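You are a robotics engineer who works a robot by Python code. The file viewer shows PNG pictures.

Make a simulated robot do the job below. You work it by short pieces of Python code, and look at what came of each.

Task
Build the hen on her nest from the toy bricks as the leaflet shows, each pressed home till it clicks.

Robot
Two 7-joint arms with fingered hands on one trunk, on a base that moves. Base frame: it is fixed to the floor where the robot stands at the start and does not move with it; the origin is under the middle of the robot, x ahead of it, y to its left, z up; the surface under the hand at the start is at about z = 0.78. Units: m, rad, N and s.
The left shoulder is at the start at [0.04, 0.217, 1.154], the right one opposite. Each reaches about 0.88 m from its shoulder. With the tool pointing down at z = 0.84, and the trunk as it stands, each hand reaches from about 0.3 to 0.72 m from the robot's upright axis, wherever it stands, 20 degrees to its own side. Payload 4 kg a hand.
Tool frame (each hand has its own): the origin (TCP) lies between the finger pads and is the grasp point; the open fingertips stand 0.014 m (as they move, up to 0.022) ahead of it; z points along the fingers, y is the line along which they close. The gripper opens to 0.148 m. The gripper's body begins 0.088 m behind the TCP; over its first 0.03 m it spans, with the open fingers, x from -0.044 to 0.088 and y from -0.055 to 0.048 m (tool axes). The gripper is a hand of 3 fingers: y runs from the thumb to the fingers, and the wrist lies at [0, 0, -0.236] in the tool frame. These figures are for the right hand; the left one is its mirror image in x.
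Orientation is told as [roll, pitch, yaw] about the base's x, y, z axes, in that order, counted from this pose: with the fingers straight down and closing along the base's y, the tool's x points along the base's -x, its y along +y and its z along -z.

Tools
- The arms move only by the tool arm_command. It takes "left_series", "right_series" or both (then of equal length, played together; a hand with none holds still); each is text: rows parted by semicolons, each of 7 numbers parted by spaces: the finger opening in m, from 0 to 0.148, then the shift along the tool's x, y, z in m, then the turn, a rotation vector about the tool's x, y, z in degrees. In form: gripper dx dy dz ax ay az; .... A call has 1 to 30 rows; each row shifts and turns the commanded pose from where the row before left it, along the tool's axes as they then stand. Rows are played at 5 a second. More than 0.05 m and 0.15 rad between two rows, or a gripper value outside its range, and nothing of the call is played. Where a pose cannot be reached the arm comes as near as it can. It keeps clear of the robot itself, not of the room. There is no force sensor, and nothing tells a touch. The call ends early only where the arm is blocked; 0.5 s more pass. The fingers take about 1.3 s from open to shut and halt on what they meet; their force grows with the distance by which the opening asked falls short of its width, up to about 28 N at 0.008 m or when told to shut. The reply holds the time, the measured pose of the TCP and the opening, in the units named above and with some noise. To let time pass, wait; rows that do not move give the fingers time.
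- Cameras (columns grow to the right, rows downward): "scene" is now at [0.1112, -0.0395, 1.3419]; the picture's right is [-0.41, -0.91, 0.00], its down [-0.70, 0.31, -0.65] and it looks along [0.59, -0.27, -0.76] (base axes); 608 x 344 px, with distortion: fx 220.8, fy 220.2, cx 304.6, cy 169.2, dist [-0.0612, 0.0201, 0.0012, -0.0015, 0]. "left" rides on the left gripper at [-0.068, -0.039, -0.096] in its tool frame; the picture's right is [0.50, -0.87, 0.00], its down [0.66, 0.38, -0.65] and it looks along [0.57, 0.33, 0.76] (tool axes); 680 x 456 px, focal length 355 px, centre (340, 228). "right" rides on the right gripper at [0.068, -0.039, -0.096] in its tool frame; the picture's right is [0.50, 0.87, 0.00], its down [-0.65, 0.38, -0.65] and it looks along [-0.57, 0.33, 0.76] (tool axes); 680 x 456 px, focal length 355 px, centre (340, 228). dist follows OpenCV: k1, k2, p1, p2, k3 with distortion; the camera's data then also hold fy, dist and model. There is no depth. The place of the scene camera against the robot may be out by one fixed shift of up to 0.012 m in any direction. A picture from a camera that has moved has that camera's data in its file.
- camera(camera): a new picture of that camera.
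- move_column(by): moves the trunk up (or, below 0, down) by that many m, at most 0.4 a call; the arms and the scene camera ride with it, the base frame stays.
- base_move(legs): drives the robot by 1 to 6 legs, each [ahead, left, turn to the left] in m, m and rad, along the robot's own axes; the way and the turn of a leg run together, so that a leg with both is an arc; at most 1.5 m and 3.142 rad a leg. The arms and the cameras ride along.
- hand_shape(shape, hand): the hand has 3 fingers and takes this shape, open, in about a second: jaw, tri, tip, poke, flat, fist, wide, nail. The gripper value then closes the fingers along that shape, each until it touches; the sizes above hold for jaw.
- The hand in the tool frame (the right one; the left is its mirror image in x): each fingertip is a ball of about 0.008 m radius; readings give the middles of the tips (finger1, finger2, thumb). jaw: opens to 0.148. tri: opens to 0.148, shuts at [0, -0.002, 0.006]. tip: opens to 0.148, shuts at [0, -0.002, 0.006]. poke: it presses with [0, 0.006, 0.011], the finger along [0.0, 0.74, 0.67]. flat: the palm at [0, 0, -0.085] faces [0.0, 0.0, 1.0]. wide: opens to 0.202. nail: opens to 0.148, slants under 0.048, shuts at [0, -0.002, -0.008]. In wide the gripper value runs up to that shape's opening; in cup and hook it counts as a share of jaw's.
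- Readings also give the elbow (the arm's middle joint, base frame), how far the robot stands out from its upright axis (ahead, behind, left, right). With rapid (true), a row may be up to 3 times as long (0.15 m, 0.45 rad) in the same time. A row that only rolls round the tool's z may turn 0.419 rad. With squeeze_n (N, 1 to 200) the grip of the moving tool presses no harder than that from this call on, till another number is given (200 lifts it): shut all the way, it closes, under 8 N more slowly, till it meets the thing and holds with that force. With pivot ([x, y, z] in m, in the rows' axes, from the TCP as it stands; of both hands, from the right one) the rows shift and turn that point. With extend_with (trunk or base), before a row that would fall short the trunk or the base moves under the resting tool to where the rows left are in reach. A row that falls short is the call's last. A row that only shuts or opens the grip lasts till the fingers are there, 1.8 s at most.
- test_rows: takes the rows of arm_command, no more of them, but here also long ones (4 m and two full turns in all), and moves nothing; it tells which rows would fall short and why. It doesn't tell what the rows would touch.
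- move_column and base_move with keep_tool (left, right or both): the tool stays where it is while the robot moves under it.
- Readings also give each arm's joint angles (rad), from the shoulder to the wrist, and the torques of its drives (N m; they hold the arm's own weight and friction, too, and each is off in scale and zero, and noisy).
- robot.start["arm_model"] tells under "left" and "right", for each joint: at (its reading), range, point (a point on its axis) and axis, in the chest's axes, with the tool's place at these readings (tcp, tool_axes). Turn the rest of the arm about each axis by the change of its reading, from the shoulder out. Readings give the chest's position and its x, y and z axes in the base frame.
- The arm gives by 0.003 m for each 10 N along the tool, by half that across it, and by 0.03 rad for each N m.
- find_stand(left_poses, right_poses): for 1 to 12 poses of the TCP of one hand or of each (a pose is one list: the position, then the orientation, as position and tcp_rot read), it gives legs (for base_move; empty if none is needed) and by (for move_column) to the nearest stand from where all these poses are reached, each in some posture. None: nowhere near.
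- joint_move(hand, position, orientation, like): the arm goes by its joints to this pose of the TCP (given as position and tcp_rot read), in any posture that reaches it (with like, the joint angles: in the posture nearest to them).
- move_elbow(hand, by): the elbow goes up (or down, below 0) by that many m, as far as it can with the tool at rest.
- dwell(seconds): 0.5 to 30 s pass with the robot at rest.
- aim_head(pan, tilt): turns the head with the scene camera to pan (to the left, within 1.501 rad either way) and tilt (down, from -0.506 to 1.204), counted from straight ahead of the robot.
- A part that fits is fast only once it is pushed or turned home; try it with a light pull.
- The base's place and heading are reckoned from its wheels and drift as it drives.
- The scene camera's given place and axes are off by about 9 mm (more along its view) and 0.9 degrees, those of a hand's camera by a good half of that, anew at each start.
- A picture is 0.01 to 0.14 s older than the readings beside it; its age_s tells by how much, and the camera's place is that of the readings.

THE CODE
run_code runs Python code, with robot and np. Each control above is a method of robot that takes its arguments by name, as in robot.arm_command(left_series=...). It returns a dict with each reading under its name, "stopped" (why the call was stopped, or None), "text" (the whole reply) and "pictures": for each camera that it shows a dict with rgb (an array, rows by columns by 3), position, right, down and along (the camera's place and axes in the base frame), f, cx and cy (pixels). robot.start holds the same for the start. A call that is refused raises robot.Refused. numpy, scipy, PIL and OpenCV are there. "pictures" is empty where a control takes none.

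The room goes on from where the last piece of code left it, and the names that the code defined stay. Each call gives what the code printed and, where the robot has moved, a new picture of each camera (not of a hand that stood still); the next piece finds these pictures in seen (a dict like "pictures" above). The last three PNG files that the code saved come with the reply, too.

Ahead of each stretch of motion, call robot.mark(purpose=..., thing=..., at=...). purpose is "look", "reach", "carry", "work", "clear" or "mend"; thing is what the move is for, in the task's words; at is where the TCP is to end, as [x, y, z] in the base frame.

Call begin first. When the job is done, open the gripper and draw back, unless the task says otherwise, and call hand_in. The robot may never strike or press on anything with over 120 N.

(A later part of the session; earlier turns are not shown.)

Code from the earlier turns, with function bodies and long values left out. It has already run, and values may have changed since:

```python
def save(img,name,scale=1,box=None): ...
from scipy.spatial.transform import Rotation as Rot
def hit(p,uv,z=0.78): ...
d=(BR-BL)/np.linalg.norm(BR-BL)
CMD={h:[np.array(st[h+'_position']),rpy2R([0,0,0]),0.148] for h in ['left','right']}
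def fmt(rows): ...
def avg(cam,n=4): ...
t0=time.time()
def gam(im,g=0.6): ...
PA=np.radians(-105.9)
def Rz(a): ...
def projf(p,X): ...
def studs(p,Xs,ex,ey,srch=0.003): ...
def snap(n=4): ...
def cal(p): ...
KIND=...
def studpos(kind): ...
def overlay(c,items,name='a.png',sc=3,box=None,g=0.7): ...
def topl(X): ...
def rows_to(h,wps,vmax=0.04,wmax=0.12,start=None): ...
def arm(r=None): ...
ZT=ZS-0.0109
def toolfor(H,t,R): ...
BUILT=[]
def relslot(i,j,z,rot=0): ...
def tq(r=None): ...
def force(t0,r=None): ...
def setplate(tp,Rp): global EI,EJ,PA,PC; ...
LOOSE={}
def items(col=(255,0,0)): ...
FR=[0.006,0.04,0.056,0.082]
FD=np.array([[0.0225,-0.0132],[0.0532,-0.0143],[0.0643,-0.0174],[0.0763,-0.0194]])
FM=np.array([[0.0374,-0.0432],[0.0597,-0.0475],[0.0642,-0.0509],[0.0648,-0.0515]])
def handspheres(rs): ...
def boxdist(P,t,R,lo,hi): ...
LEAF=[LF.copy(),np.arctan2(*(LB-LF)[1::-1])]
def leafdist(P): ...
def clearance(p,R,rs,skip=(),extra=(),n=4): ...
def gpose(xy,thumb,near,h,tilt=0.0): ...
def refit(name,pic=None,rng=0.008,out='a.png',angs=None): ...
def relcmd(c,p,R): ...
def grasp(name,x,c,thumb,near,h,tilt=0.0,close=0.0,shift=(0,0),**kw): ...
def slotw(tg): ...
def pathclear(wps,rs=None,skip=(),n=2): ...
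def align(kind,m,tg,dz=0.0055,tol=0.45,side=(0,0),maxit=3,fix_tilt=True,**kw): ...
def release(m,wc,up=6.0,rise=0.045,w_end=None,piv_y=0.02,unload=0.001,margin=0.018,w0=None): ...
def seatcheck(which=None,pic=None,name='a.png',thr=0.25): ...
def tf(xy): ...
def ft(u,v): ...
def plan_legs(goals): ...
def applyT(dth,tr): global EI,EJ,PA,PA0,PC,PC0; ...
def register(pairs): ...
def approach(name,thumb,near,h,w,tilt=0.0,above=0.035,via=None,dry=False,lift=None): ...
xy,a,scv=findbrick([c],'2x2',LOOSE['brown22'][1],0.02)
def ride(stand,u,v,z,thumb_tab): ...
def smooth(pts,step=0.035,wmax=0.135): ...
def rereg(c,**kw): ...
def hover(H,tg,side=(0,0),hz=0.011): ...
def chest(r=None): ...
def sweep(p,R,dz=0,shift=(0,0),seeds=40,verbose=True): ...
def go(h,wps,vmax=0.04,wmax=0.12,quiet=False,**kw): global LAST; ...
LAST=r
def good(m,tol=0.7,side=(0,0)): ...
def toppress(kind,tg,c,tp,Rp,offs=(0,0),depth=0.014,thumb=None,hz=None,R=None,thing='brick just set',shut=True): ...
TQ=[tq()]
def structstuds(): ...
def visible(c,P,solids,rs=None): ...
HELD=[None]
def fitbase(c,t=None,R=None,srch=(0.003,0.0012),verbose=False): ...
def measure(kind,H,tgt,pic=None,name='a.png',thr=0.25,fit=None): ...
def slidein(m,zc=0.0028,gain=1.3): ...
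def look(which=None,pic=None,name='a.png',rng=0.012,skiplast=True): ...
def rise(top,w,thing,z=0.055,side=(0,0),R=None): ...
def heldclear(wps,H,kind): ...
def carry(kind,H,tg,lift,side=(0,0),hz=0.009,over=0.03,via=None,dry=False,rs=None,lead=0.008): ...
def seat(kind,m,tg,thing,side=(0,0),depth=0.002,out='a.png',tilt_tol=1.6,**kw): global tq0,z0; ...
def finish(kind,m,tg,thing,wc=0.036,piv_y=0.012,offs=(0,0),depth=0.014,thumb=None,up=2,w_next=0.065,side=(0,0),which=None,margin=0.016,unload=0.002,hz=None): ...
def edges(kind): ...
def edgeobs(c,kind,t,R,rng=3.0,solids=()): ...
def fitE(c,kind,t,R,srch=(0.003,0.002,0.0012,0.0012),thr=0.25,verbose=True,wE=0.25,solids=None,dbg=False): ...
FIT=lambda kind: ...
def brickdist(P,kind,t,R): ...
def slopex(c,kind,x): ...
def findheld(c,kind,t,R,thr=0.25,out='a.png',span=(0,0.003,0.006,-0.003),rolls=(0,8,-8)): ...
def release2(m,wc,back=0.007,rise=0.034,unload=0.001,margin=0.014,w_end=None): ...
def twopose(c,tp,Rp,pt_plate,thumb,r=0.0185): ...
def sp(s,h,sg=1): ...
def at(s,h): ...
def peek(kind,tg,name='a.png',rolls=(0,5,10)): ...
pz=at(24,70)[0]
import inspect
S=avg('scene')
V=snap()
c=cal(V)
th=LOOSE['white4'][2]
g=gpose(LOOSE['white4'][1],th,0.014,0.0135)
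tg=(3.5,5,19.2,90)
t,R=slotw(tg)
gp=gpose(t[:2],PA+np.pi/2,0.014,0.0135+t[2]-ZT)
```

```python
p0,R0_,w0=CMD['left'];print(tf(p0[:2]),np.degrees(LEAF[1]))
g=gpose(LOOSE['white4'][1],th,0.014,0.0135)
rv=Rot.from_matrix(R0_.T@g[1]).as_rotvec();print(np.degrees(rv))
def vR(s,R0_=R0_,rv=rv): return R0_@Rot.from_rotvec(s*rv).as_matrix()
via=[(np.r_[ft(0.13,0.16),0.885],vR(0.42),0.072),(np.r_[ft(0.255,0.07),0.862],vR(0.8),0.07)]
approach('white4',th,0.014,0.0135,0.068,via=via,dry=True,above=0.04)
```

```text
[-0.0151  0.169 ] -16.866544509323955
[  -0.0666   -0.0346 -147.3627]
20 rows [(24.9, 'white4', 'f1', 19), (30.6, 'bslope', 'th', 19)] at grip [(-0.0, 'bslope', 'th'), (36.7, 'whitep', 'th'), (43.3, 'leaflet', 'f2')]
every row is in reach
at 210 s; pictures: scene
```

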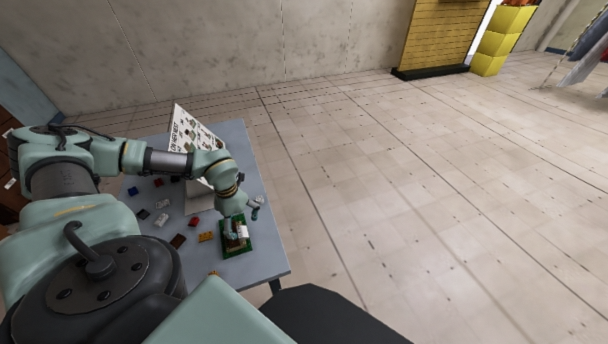

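```python
robot.mark(purpose='reach',thing='second white slope',at=g[0].tolist())
approach('white4',th,0.014,0.0135,0.068,via=via,above=0.04)
pic=snap()
x,c,scv=refit('white4',pic,0.012,out=None);x=slopex(c,'s2x3',x)
overlay(c,[('s2x3',np.r_[x[:2],x[2]-studpos('s2x3')[0,2]],Rz(x[3]),(0,255,0))]+items(),'a.png',sc=2)
```

```text
20 rows [(24.9, 'white4', 'f1', 19), (30.6, 'bslope', 'th', 19)] at grip [(-0.0, 'bslope', 'th'), (36.7, 'whitep', 'th'), (43.3, 'leaflet', 'f2')]
every row is in reach
t 214.9 stop None pos [ 0.7227 -0.333   0.8394] err mm [0.6 1.6 0.3] rot err deg [-0.13 -0.11 -0.06] w 0.0688
  q [1.536, 1.613, -2.464, 0.946, -1.178, 1.009, 0.784] elbow [0.7712, -0.1123, 1.2427] tips [[-0.0373, 0.0215, 0.0058], [0.037, 0.021, 0.0065], [0.0005, -0.0417, 0.0068]]
fit [ 0.7134 -0.3275  0.8033] 310.83 n [3] rms px 0.07
white4 score 0.62 moved mm [ 0.6 -3.4] deg -0.5 dz 0.0
s2x3 studs 3 [0.04 0.18 0.12] edge pts 155 med 0.1
slope [ 0.713  -0.3274  0.8028] -48.9 tilt [0.2 0.8]
at 215 s; pictures: scene, left, a.png
```

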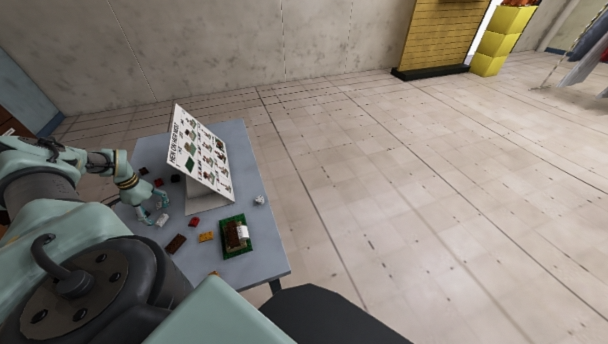

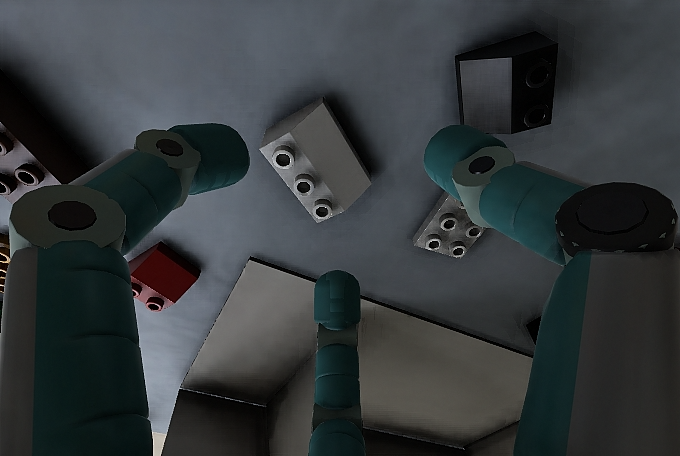

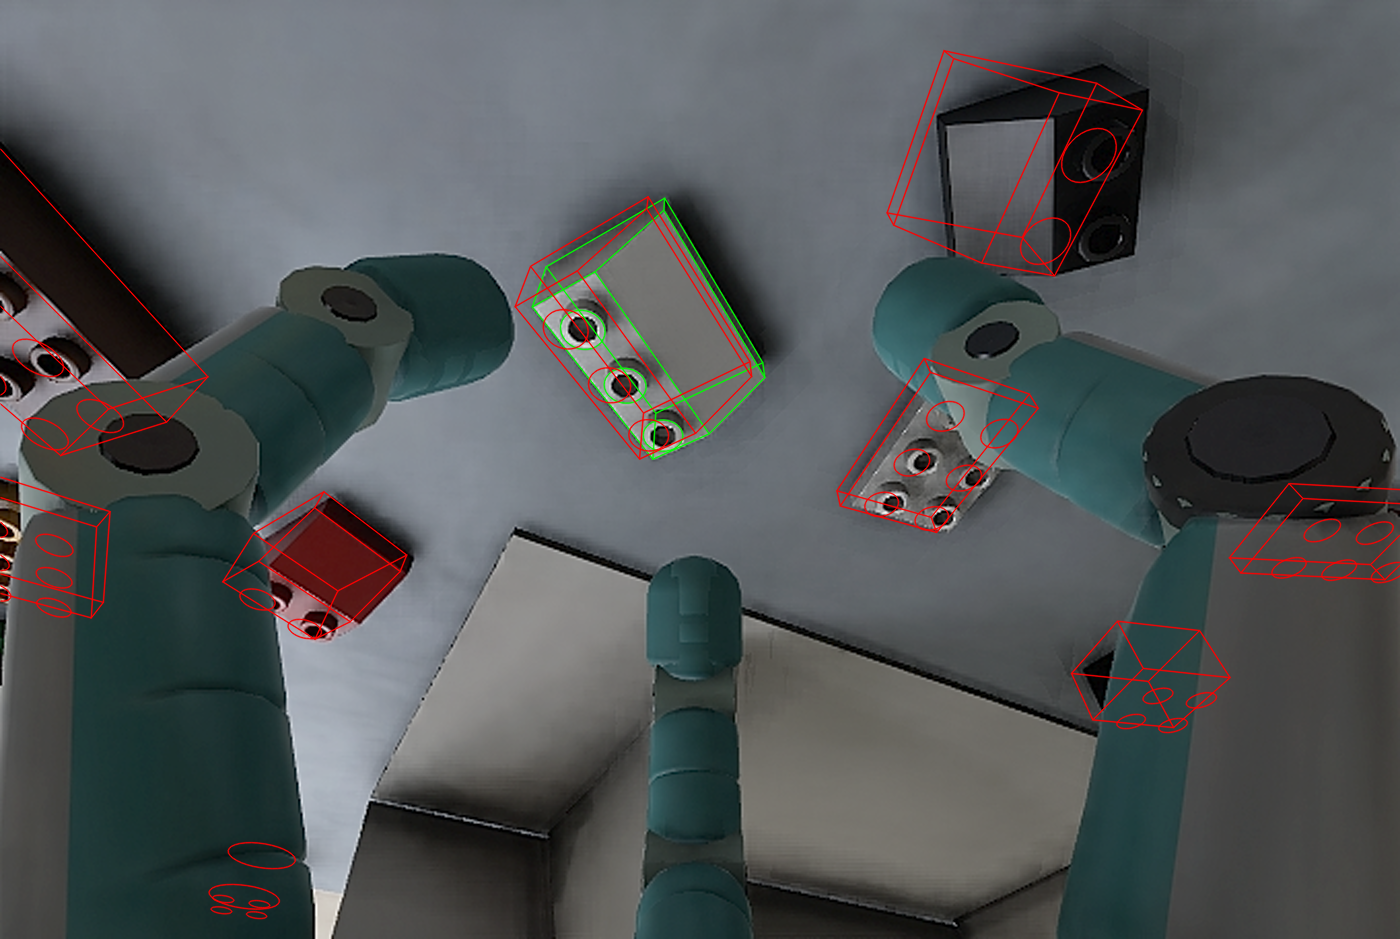

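```python
xw=x.copy();LOOSE['white4'][1]=x[:2].copy();LOOSE['white4'][2]=x[3]
s1=hit(c,(538,76),ZT+0.0237);s2=hit(c,(537,117),ZT+0.0237);print(s1,s2,np.linalg.norm(s1-s2))
d=(s2-s1)[:2];a=np.arctan2(d[1],d[0]);low=hit(c,(460,95),ZT+0.0068)
mid=(s1+s2)/2
for aa in (a+np.pi/2,a-np.pi/2):
    if np.dot(Rz(aa)[:,0],low-mid)>0: ab=aa
t0=np.r_[(mid+Rz(ab)@[0.008,0,0])[:2],ZT]
t,R,q=fitE(c,'s2x2',t0,Rz(ab),thr=0.15);print(t,np.degrees(np.arctan2(R[1,0],R[0,0])),R[:2,2])
xb=slopex(c,'s2x2',np.r_[t[:2],0,np.arctan2(R[1,0],R[0,0])])
LOOSE['bslope'][1]=xb[:2].copy();LOOSE['bslope'][2]=xb[3]
overlay(c,[('s2x2',np.r_[xb[:2],xb[2]-0.0237],Rz(xb[3]),(0,255,0))],'a.png',sc=3,box=(400,0,620,180),g=0.5)
for w in(0.076,0.072,0.068):
    print(w,clearance(*gpose(xw[:2],xw[3],0.014,0.0135),[w/2+0.008]*3,n=4))
```

```text
[[ 0.7731 -0.3988  0.8033]] [[ 0.7589 -0.4072  0.8033]] 0.016450712659253693
Traceback (most recent call last):
  File "code95", line 3, in <module>
    d=(s2-s1)[:2];a=np.arctan2(d[1],d[0]);low=hit(c,(460,95),ZT+0.0068)
                               ~^^^
IndexError: index 1 is out of bounds for axis 0 with size 1
at 215 s; pictures: none, as the robot has not moved
```

```python
def slopefrom(c,kind,px1,px2,pxlow):
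    s1=hit(c,px1,ZT+0.0237)[0];s2=hit(c,px2,ZT+0.0237)[0];low=hit(c,pxlow,ZT+0.0068)[0]
    d=(s2-s1)[:2];a=np.arctan2(d[1],d[0]);mid=(s1+s2)/2
    for aa in (a+np.pi/2,a-np.pi/2):
        if np.dot(Rz(aa)[:,0],low-mid)>0: ab=aa
    t0=np.r_[(mid+Rz(ab)@[0.008,0,0])[:2],ZT];print(t0,np.degrees(ab))
    return slopex(c,kind,np.r_[t0[:2],0,ab])
xb=slopefrom(c,'s2x2',(538,76),(537,117),(460,95))
LOOSE['bslope'][1]=xb[:2].copy();LOOSE['bslope'][2]=xb[3]
overlay(c,[('s2x2',np.r_[xb[:2],xb[2]-0.0237],Rz(xb[3]),(0,255,0))],'a.png',sc=3,box=(400,0,620,180),g=0.5)
for w in(0.076,0.072,0.068):
    print(w,clearance(*gpose(xw[:2],xw[3],0.014,0.0135),[w/2+0.008]*3,n=4))
```

```text
[ 0.762  -0.3961  0.7796] -239.60257227992867
s2x2 studs 2 [0.27 0.56] edge pts 119 med 0.19
slope [ 0.7625 -0.3959  0.8028] 118.5 tilt [-0.1  0.5]
0.076 [(2.1, 'bslope', 'th'), (7.0, 'white4', 'f2'), (32.9, 'whitep', 'f2'), (42.5, 'leaflet', 'f2')]
0.072 [(3.3, 'bslope', 'th'), (5.3, 'white4', 'f2'), (33.5, 'whitep', 'f2'), (43.4, 'leaflet', 'f2')]
0.068 [(3.6, 'white4', 'f2'), (4.5, 'bslope', 'th'), (34.0, 'whitep', 'f2'), (44.2, 'leaflet', 'f2')]
at 215 s; pictures: a.png
```

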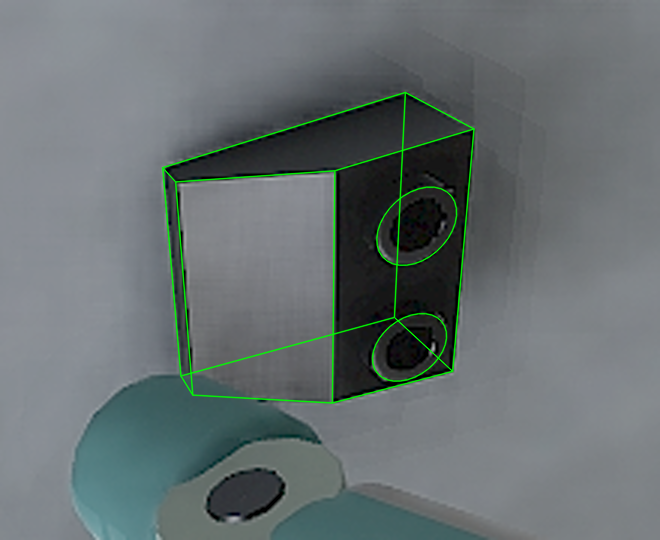

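```python
pic,c,t,R=grasp('white4',xw,c,xw[3],0.014,0.0135,close=0.038,squeeze_n=8)
H=findheld(c,'s2x3',t,R)
```

```text
t 221.2 stop None pos [ 0.725  -0.3368  0.7976] err mm [2.3 2.  0.2] rot err deg [0.22 0.18 0.31] w 0.0442
  q [1.044, 1.422, -2.393, 0.737, -0.555, 0.918, 0.499] elbow [0.7229, -0.1229, 1.2086] tips [[-0.0283, 0.0109, 0.0052], [0.0311, 0.0124, 0.0054], [0.0001, -0.0224, 0.0029]]
held: n 3 max px 0.19 edges (121, 121) in hand [ 2.8  7.7 17.1] tilt [0.3 4.4]
at 222 s; pictures: scene, left, a.png
```

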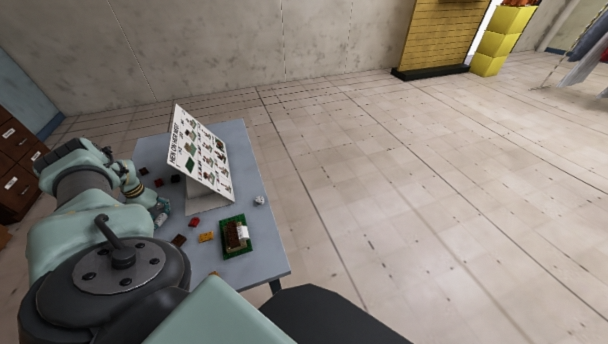

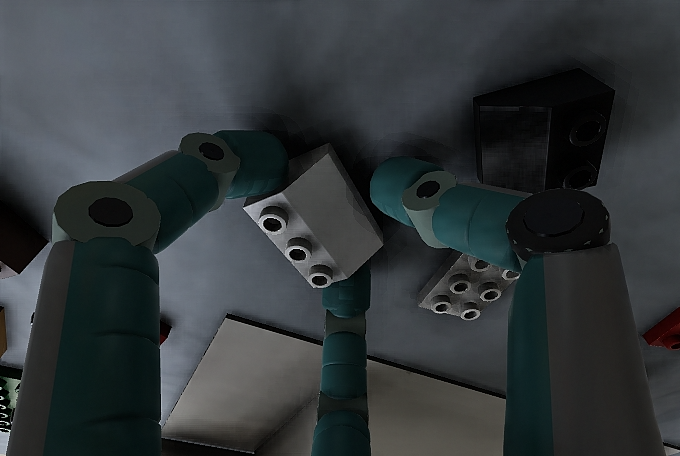

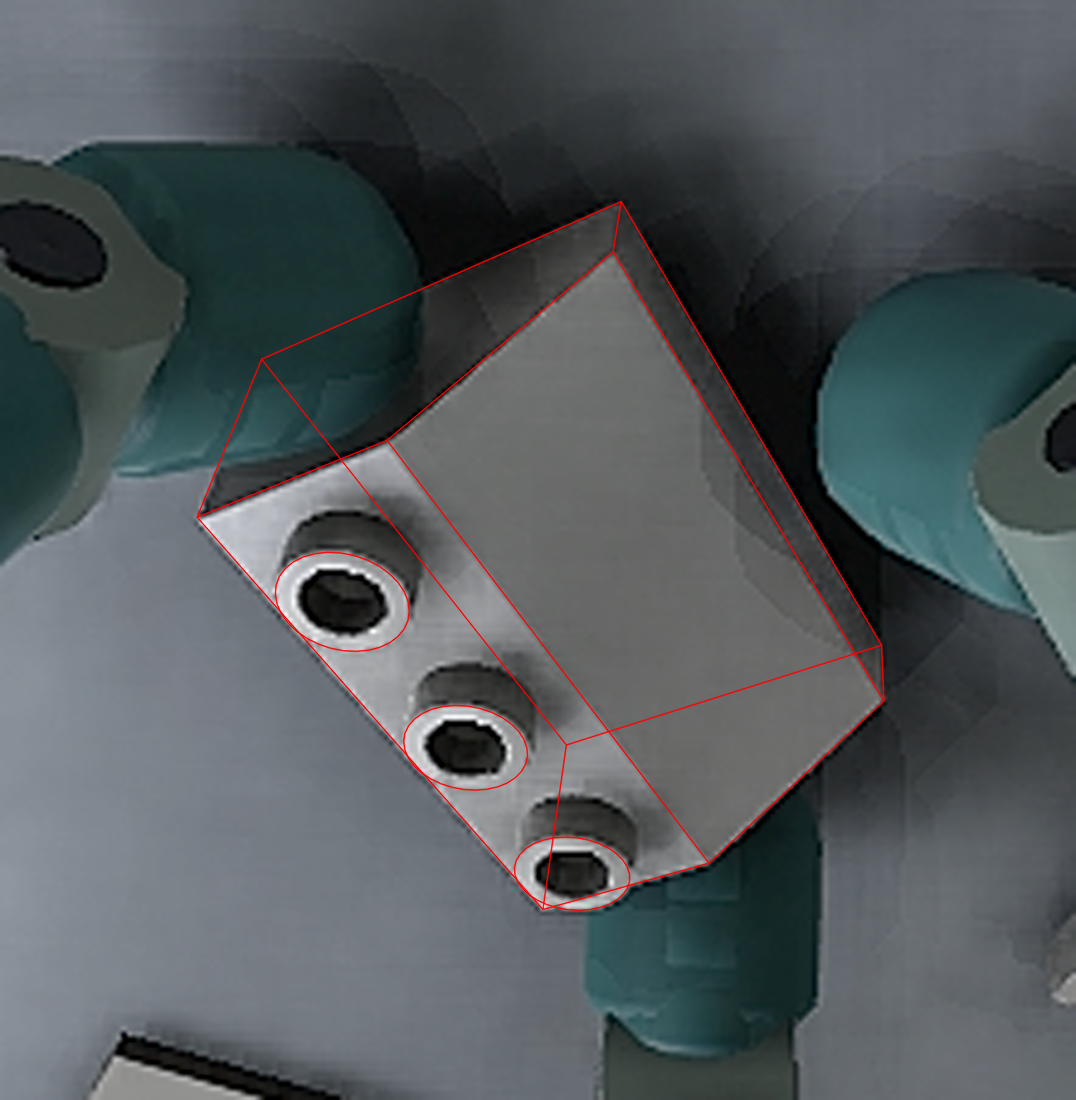

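```python
LOOSE.pop('white4');tg=(3.5,5,19.2,90)
p0,R0_,w0=CMD['left'];pt,Rt=hover(H,tg,(0,0.004),0.009)
rv=Rot.from_matrix(R0_.T@Rt).as_rotvec();print(np.degrees(rv),tf(pt[:2]),pt[2])
via=[(np.r_[ft(0.2,0.09),0.862],R0_@Rot.from_rotvec(0.45*rv).as_matrix(),w0)]
carry('s2x3',H,tg,0.05,side=(0,0.004),via=via,dry=True,rs=[0.034,0.034,0.023],lead=0)
```

```text
[ -4.0066   1.7634 -35.4783] [0.0617 0.1744] 0.8306732894103781
12 rows [(1.5, "('2x3', (2.5, 3, 19.2, 90))", 'f1', 10), (4.0, "('2x3', (5.5, 3, 19.2, 90))", 'f2', 10)] held (np.float64(4.2), '(5.5, 3, 19.2, 90)', 9) end [(-5.8, "('2x3', (2.5, 3, 19.2, 90))", 'f1'), (-3.1, "('2x3', (5.5, 3, 19.2, 90))", 'f2'), (-1.6, "('2x4', (2, 3, 0, 180))", 'f1')]
every row is in reach
at 224 s; pictures: scene
```

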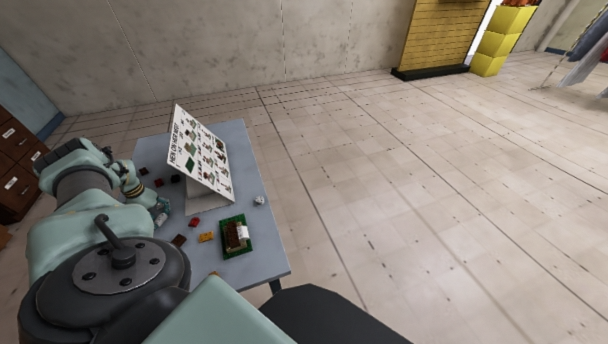

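```python
pS,RS=toolfor(H,*slotw(tg));tips=np.array(LAST['left_fingertips'])
W_=tips@RS.T+pS;ts_,Rs_=slotw(tg)
print('tips in slot frame (x to low side)',((W_-ts_)@Rs_*1000).round(1))
print('tool z in slot frame',RS[:,2]@Rs_)
print(FR,FD,FM)
```

```text
tips in slot frame (x to low side) [[ -3.6  31.   12. ]
 [ -2.5 -28.4  12.2]
 [ 31.    4.1  11.9]]
tool z in slot frame [-0.0772 -0.0081 -0.997 ]
[0.006, 0.04, 0.056, 0.082] [[ 0.0225 -0.0132]
 [ 0.0532 -0.0143]
 [ 0.0643 -0.0174]
 [ 0.0763 -0.0194]] [[ 0.0374 -0.0432]
 [ 0.0597 -0.0475]
 [ 0.0642 -0.0509]
 [ 0.0648 -0.0515]]
at 224 s; pictures: none, as the robot has not moved
```

```python
robot.mark(purpose='carry',thing='second white slope',at=pS.tolist())
carry('s2x3',H,tg,0.05,side=(0,0.004),via=via,rs=[0.03,0.03,0.023],lead=0)
m=measure('s2x3',H,tg,fit=fitE)
```

```text
12 rows [(3.2, "('2x3', (2.5, 3, 19.2, 90))", 'f1', 10), (5.5, "('2x3', (5.5, 3, 19.2, 90))", 'f2', 10)] held (np.float64(4.2), '(5.5, 3, 19.2, 90)', 9) end [(-4.2, "('2x3', (2.5, 3, 19.2, 90))", 'f1'), (-1.8, "('2x4', (2, 3, 0, 180))", 'f1'), (-1.5, "('2x3', (5.5, 3, 19.2, 90))", 'f2')]
every row is in reach
t 228.7 stop None pos [ 0.5658 -0.0894  0.831 ] err mm [ 0.7 -0.3  0.3] rot err deg [-0.12  0.06 -0.14] w 0.0448
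  q [1.124, 1.67, -1.936, 2.063, -2.234, 0.901, 2.897] elbow [0.7857, -0.1067, 1.2619] tips [[-0.0283, 0.0109, 0.0052], [0.0311, 0.0124, 0.0054], [0.0001, -0.0224, 0.0029]]
OFF mm [-1.12  2.53  9.6 ] deg [ 0.1  -0.29  0.09] | n (3, 0.19) in hand [ 2.7  7.7 17.4] | base [0.9 0.3] 0.2 [-0.15  0.02 -0.11]
at 230 s; pictures: scene, left, a.png
```

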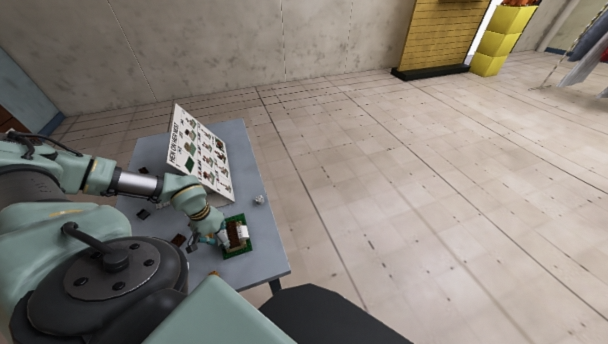

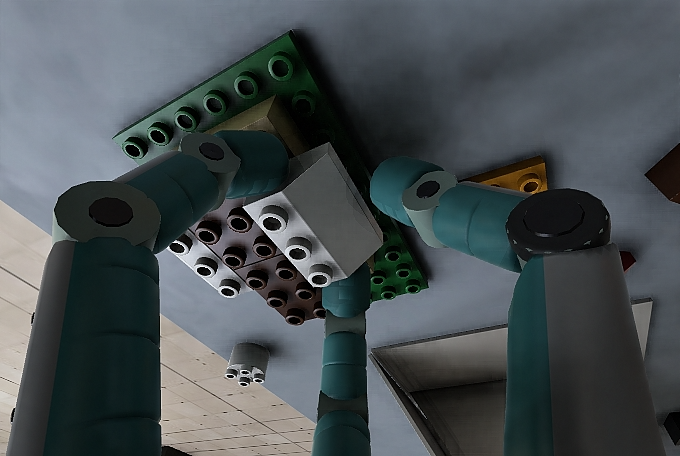

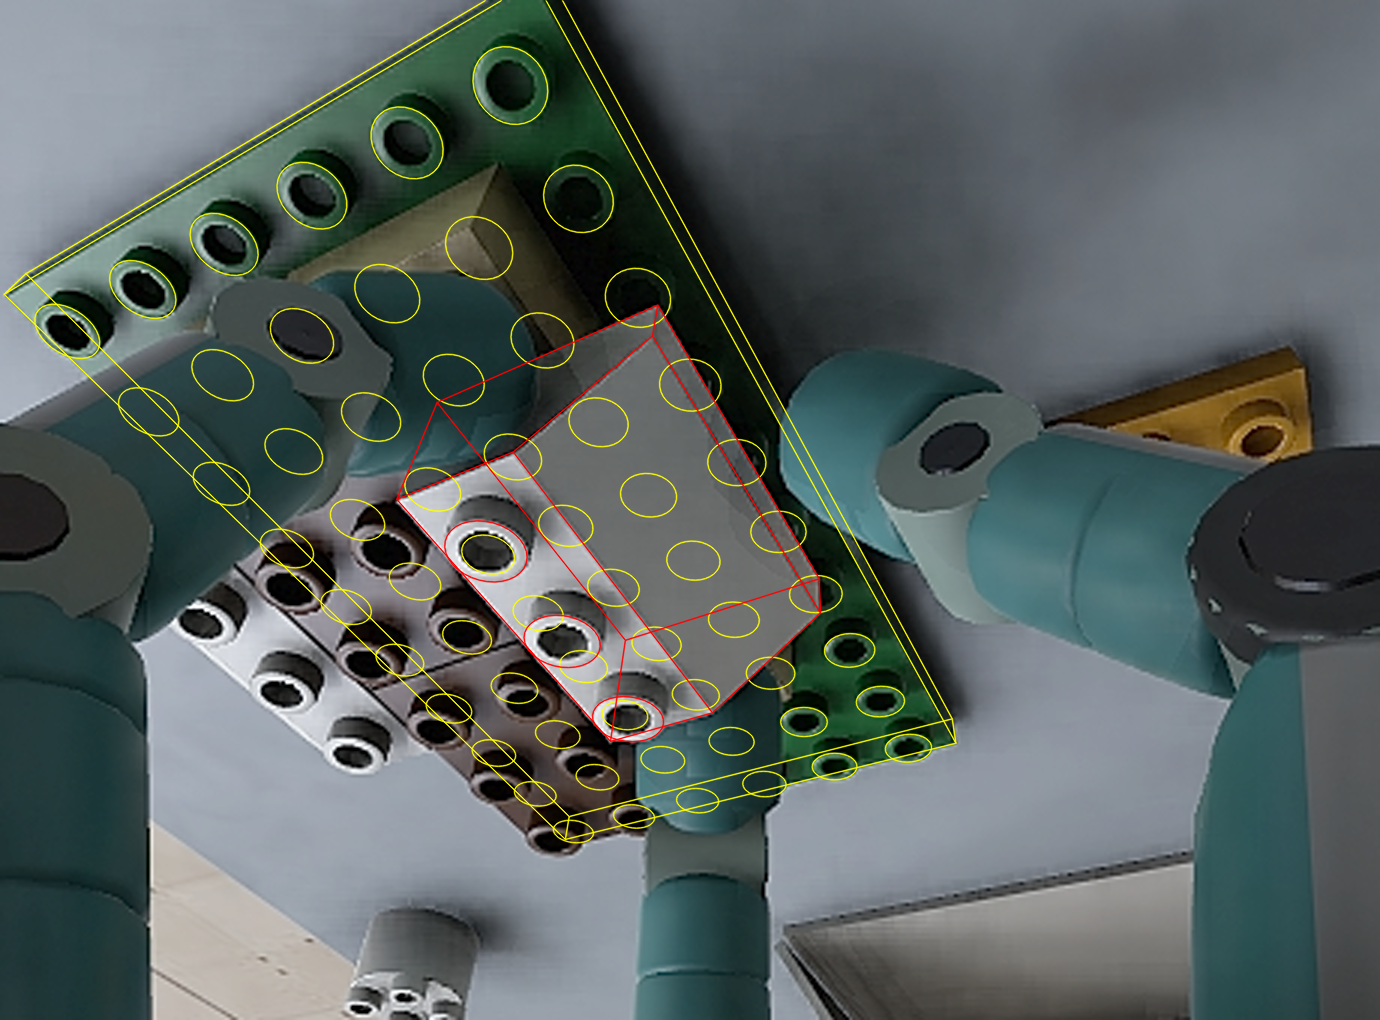

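```python
def fitEc(c,kind,t,R,**kw):
    cen=studpos(kind).mean(0);v=t+R@cen-c['position'];v/=np.linalg.norm(v)
    t,R,q=fitE(c,kind,t+0.0008*v,R,**kw)
    return t-0.0008*v,R,q
m=measure('s2x3',m['H'],tg,pic=m['p'],fit=fitEc,name=None)
m,ok=seat('s2x3',m,tg,'second white slope',side=(0,0.0006),depth=0.0,fit=fitEc)
print(ok)
```

```text
OFF mm [-1.59  2.91 10.12] deg [ 0.11 -0.25  0.07] | n (3, 0.21) in hand [ 2.2  7.4 16.9] | base [0.9 0.3] 0.2 [-0.15  0.02 -0.11]
OFF mm [0.16 0.73 5.91] deg [-0.01  0.22  0.14] | n (3, 0.19) in hand [ 2.2  7.4 16.9] | base [1.1 1.4] 0.9 [-0.04 -0.04 -0.03]
  F [-0.7 -0.5 -3.6]
OFF mm [0.35 0.07 2.9 ] deg [-1.77 -0.02  0.36] | n (3, 0.11) in hand [ 2.3  7.4 16.5] | base [0.5 1. ] 0.1 [-0.07 -0.05 -0.  ]
t 239.5 stop None pos [ 0.5637 -0.0912  0.8231] err mm [ 2.1 -1.5  2.9] rot err deg [ 0.04  0.09 -0.13] w 0.0446
  F [-0.1 -1.  -5.3] [ 2.42  5.9   3.17  1.2  -0.03 -0.09 -0.04] [[-0.0283, 0.0109, 0.0052], [0.0311, 0.0124, 0.0052], [0.0001, -0.0224, 0.0029]]
OFF mm [0.17 0.12 2.2 ] deg [-5.41  0.07  0.26] | n (3, 0.18) in hand [ 2.1  7.6 15.9] | base [0.8 1.8] 1.1 [-0.06  0.01  0.05]
True
at 241 s; pictures: scene, left, a.png
```

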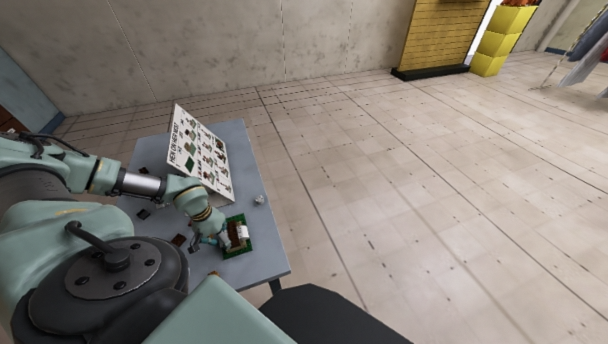

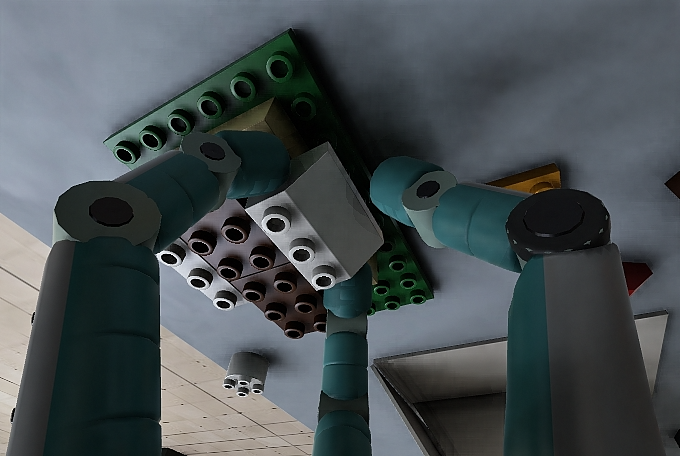

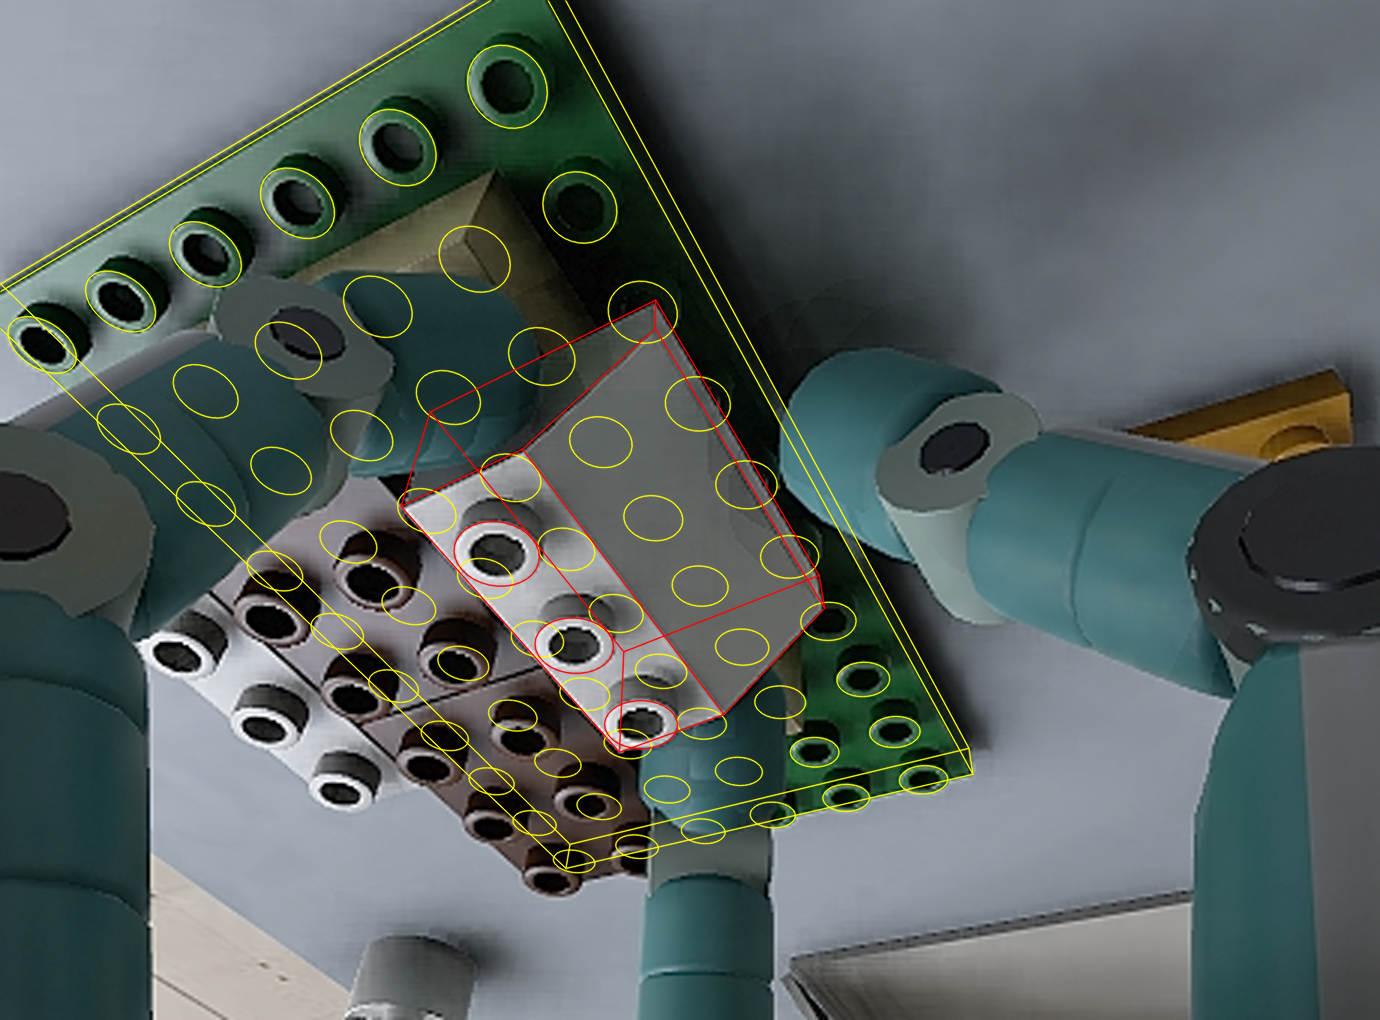

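```python
def release3(m,wc,back=0.007,rise=0.032,unload=0.0005,margin=0.011,w_end=None):
    """two-finger pinch: give way toward the thumb and centre the hand on the brick while opening"""
    c=m['c'];p=CMD['left'][0].copy();p[2]=c['pt'][2]+unload;R=CMD['left'][1];bk=-R[:,1]*[1,1,0];w0=CMD['left'][2];wo=wc+margin
    tips=np.array(LAST['left_fingertips']);cx=R[:,0]*[1,1,0]*m['H'][0][0]
    wps=[(p+bk*back*0.35+cx*0.4,R,w0+(wc-w0)*0.6,1),(p+bk*back*0.65+cx*0.8,R,wc+0.002,1),(p+bk*back*0.95+cx+[0,0,0.0005],R,wo,1),(p+bk*back+cx+[0,0,0.003],R,wo,1),(p+bk*back+cx+[0,0,0.014],R,wo,1),(p+bk*back+cx+[0,0,0.026],R,wo,1),(p+bk*back*0.7+cx+[0,0,rise],R,w_end or wo,1)]
    r=go('left',wps,squeeze_n=1);arm();return r
BUILT.append(('s2x3',tg))
robot.mark(purpose='clear',thing='second white slope',at=(m['c']['pt']+[0,0,0.032]).tolist())
release3(m,0.054,w_end=0.055)
last=BUILT.pop();HELD[0]=(last[0],*slotw(last[1]))
c,tp,Rp=peek('s2x3',tg);HELD[0]=None;BUILT.append(last)
```

```text
t 243.4 stop None pos [ 0.5675 -0.0922  0.8565] err mm [1.6 0.7 0.2] rot err deg [ 0.07 -0.03 -0.13] w 0.0549
  q [1.131, 1.726, -1.862, 2.091, -2.171, 0.977, 2.794] elbow [0.8055, -0.1003, 1.2722] tips [[-0.0313, 0.0174, 0.0056], [0.0312, 0.018, 0.0063], [0.0003, -0.0363, 0.006]]
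edges (121, 123) off [ 0.56 -0.23  2.04] [-3.6  0.   0.2] base [-1.   2.4  0. ] tips [[-30.0, -5.3, 47.3], [32.5, -4.1, 46.6], [-0.0, 49.2, 42.6]]
at 243 s; pictures: scene, left, a.png
```

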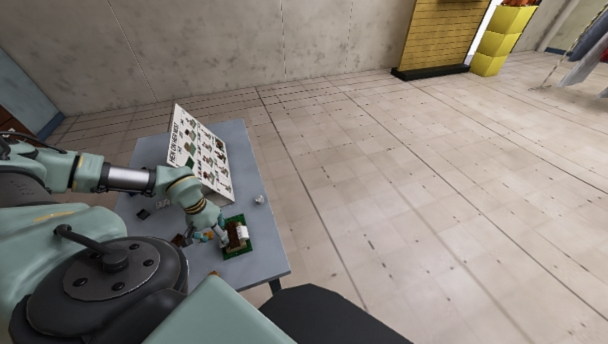

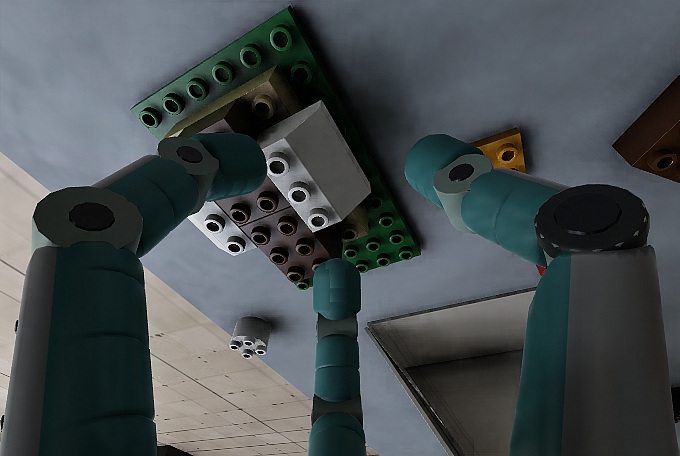

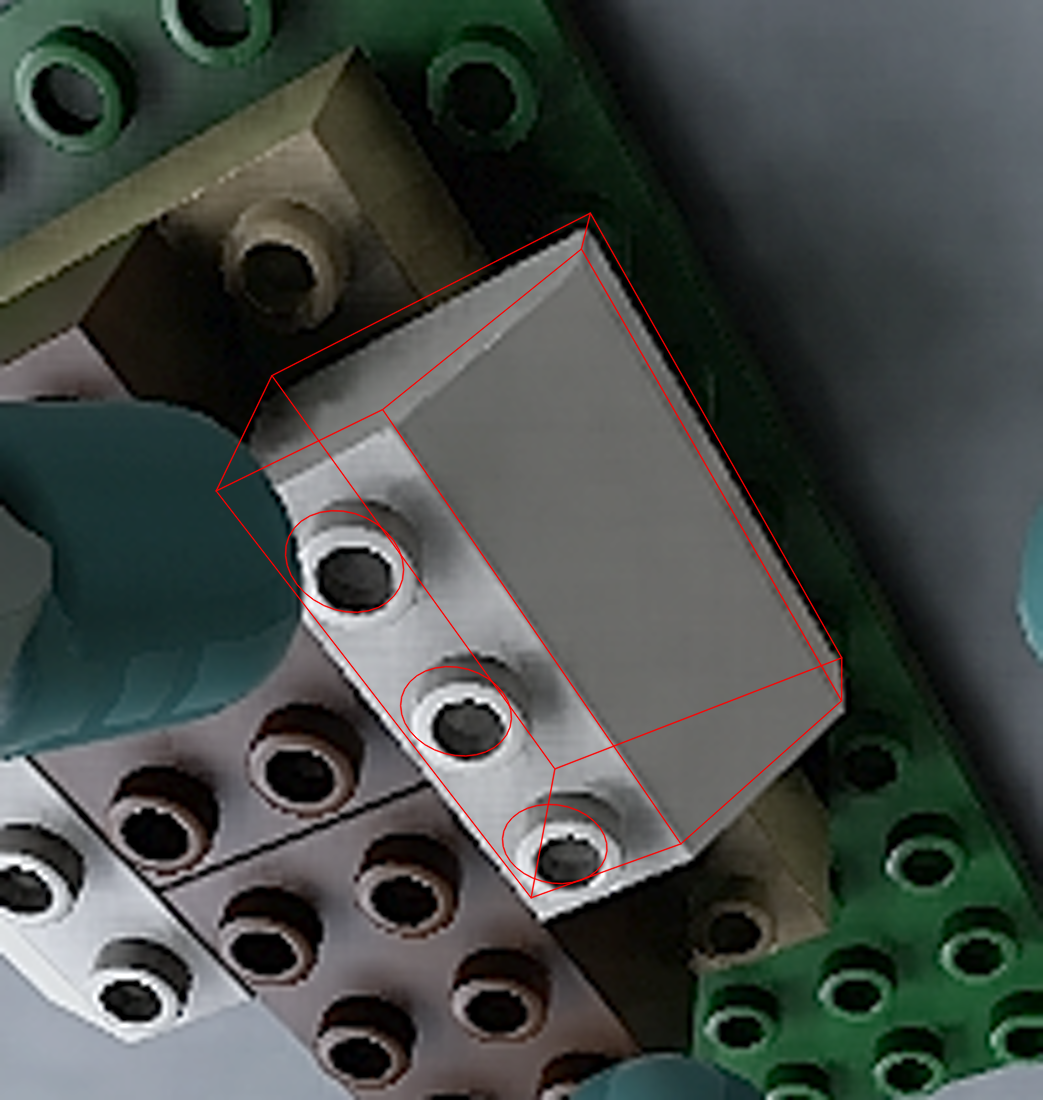

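```python
setplate(tp,Rp)
ts,Rs=relslot(*tg);W=0.021;thumb=PA+np.pi/2
def TP(s,h,sg=-1): 
    p,R=twopose(c,tp,Rp,ts+np.array([0,sg*(s-16)/1000,h/1000]),thumb);return p,R
wps=[(*TP(22.5,44),0.038,1),(*TP(23,41),W,1),(*TP(23,39),W,1),(*TP(23.2,36),W,1)]+[(*TP(s,h),W,1) for s,h in[(23.8,33),(24.8,30),(26,27),(26.5,24),(26.5,21.5)]]
rows,_=rows_to('left',wps);print(robot.test_rows(left_series=fmt(rows))['text'].split('\n')[0])
TQ[0]=tq()
robot.mark(purpose='work',thing='second white slope',at=wps[-1][0].tolist())
r=go('left',wps,squeeze_n=200);print(force(TQ[0]),r['left_fingertips']);arm()
last=BUILT.pop();HELD[0]=(last[0],*slotw(last[1]))
c2,tp2,Rp2=peek('s2x3',tg);HELD[0]=None;BUILT.append(last)
```

```text
every row is in reach
t 245.8 stop None pos [ 0.5533 -0.0883  0.8407] err mm [ 1.4 -0.   8.4] rot err deg [0.05 0.4  0.21] w 0.0201
[ -7.2  -0.1 -20.6] [[-0.0122, 0.0065, 0.0029], [0.0114, 0.0052, 0.0033], [0.0005, -0.0186, 0.0056]]
  q [1.103, 1.62, -1.847, 2.059, -2.246, 1.066, 2.845] elbow [0.7686, -0.1113, 1.2525] tips [[-0.0122, 0.0065, 0.0029], [0.0114, 0.0052, 0.0033], [0.0005, -0.0186, 0.0056]]
edges (74, 76) off [ 0.4   0.03 -0.03] [1.  0.1 0.2] base [0.1 0.4 0. ] tips [[-12.2, -7.8, 31.8], [11.4, -6.3, 31.6], [0.3, 17.4, 29.0]]
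at 246 s; pictures: scene, left, a.png
```

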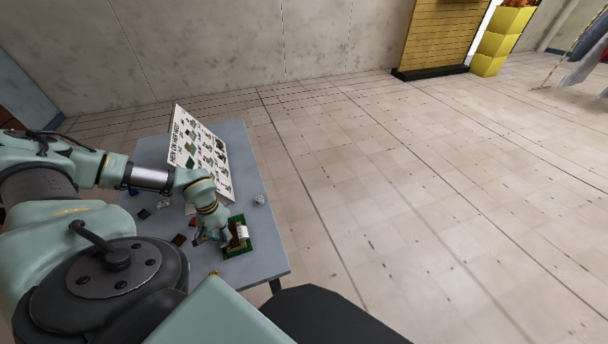

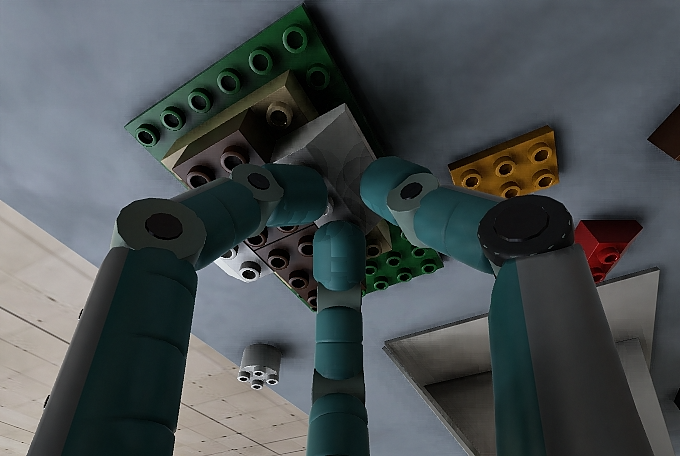

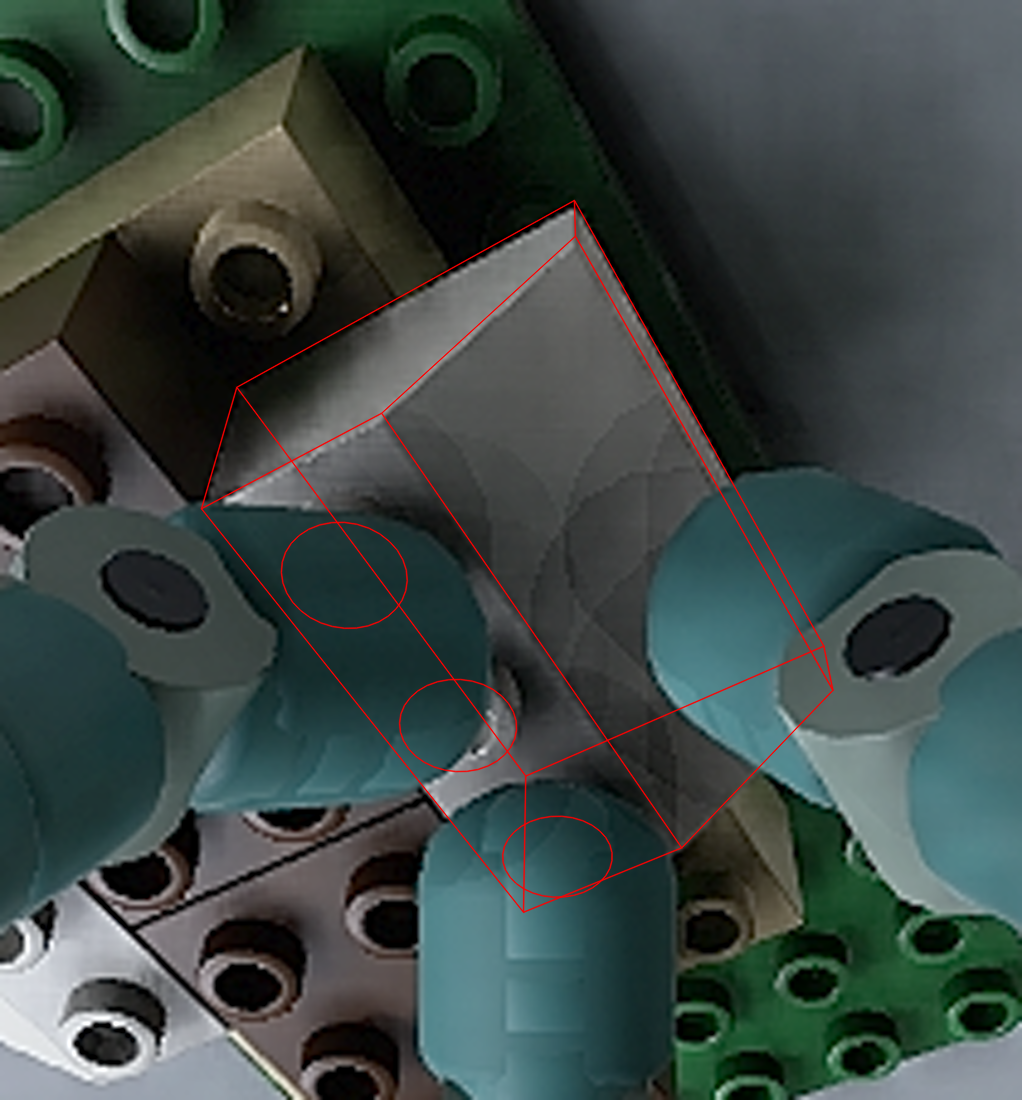

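```python
p=CMD['left'][0].copy();pu=p+[0,0,0.045]+Rz(PA)@[0,0.003,0]
robot.mark(purpose='clear',thing='second white slope',at=pu.tolist())
go('left',[(p+[0,0,0.012]+Rz(PA)@[0,0.002,0],None,W,1),(p+[0,0,0.024]+Rz(PA)@[0,0.003,0],None,W,1),(pu,None,0.06,3)],quiet=True);arm()
c,tp,Rp,o=look([6,5,4,3])
S=studpos('s2x3');ts,Rs=relslot(*tg)
o_=studs(c,(S@Rs.T+ts)@Rp.T+tp,Rp[:,0],Rp[:,1],0.0015);print((o_[:,:2]-projf(c,(S@Rs.T+ts)@Rp.T+tp)).round(2),o_[:,2].round(2))
print('1 mm up is',(projf(c,(S@Rs.T+ts+[0,0,0.001])@Rp.T+tp)-projf(c,(S@Rs.T+ts)@Rp.T+tp)).round(2))
```

```text
q [1.134, 1.695, -1.761, 2.136, -2.22, 1.196, 2.759] elbow [0.7946, -0.1095, 1.2676] tips [[-0.0331, 0.019, 0.006], [0.0334, 0.0184, 0.006], [0.0002, -0.0381, 0.0061]]
structure n 38 plate frame mm [-0.1  -4.6   0.35] rpy [ 0.1  -0.01 -0.07]
  s2x3 (3.5, 5, 19.2, 90) n 3 px 0.1 off [ 0.44 -0.04 -0.49] deg [ 0.17 -0.76  0.31]
  s2x3 (3.5, 1, 19.2, -90) n 2 px 0.25 off [-0.6   0.45  0.95] deg [-0.48  0.2  -0.53]
  2x3 (2.5, 3, 19.2, 90) n 4 px 0.12 off [-0.08  0.09  0.13] deg [ 0.05  0.09 -0.12]
  2x3 (5.5, 3, 19.2, 90) n 6 px 0.09 off [-0.06 -0.22  0.04] deg [-0.42  0.12 -0.15]
[[ 0.03 -0.12]
 [-0.01 -0.19]
 [-0.02 -0.28]] [1.31 1.27 1.22]
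1 mm up is [[-0.04  1.16]
 [-0.12  1.12]
 [-0.22  1.05]]
at 247 s; pictures: scene, left, a.png
```

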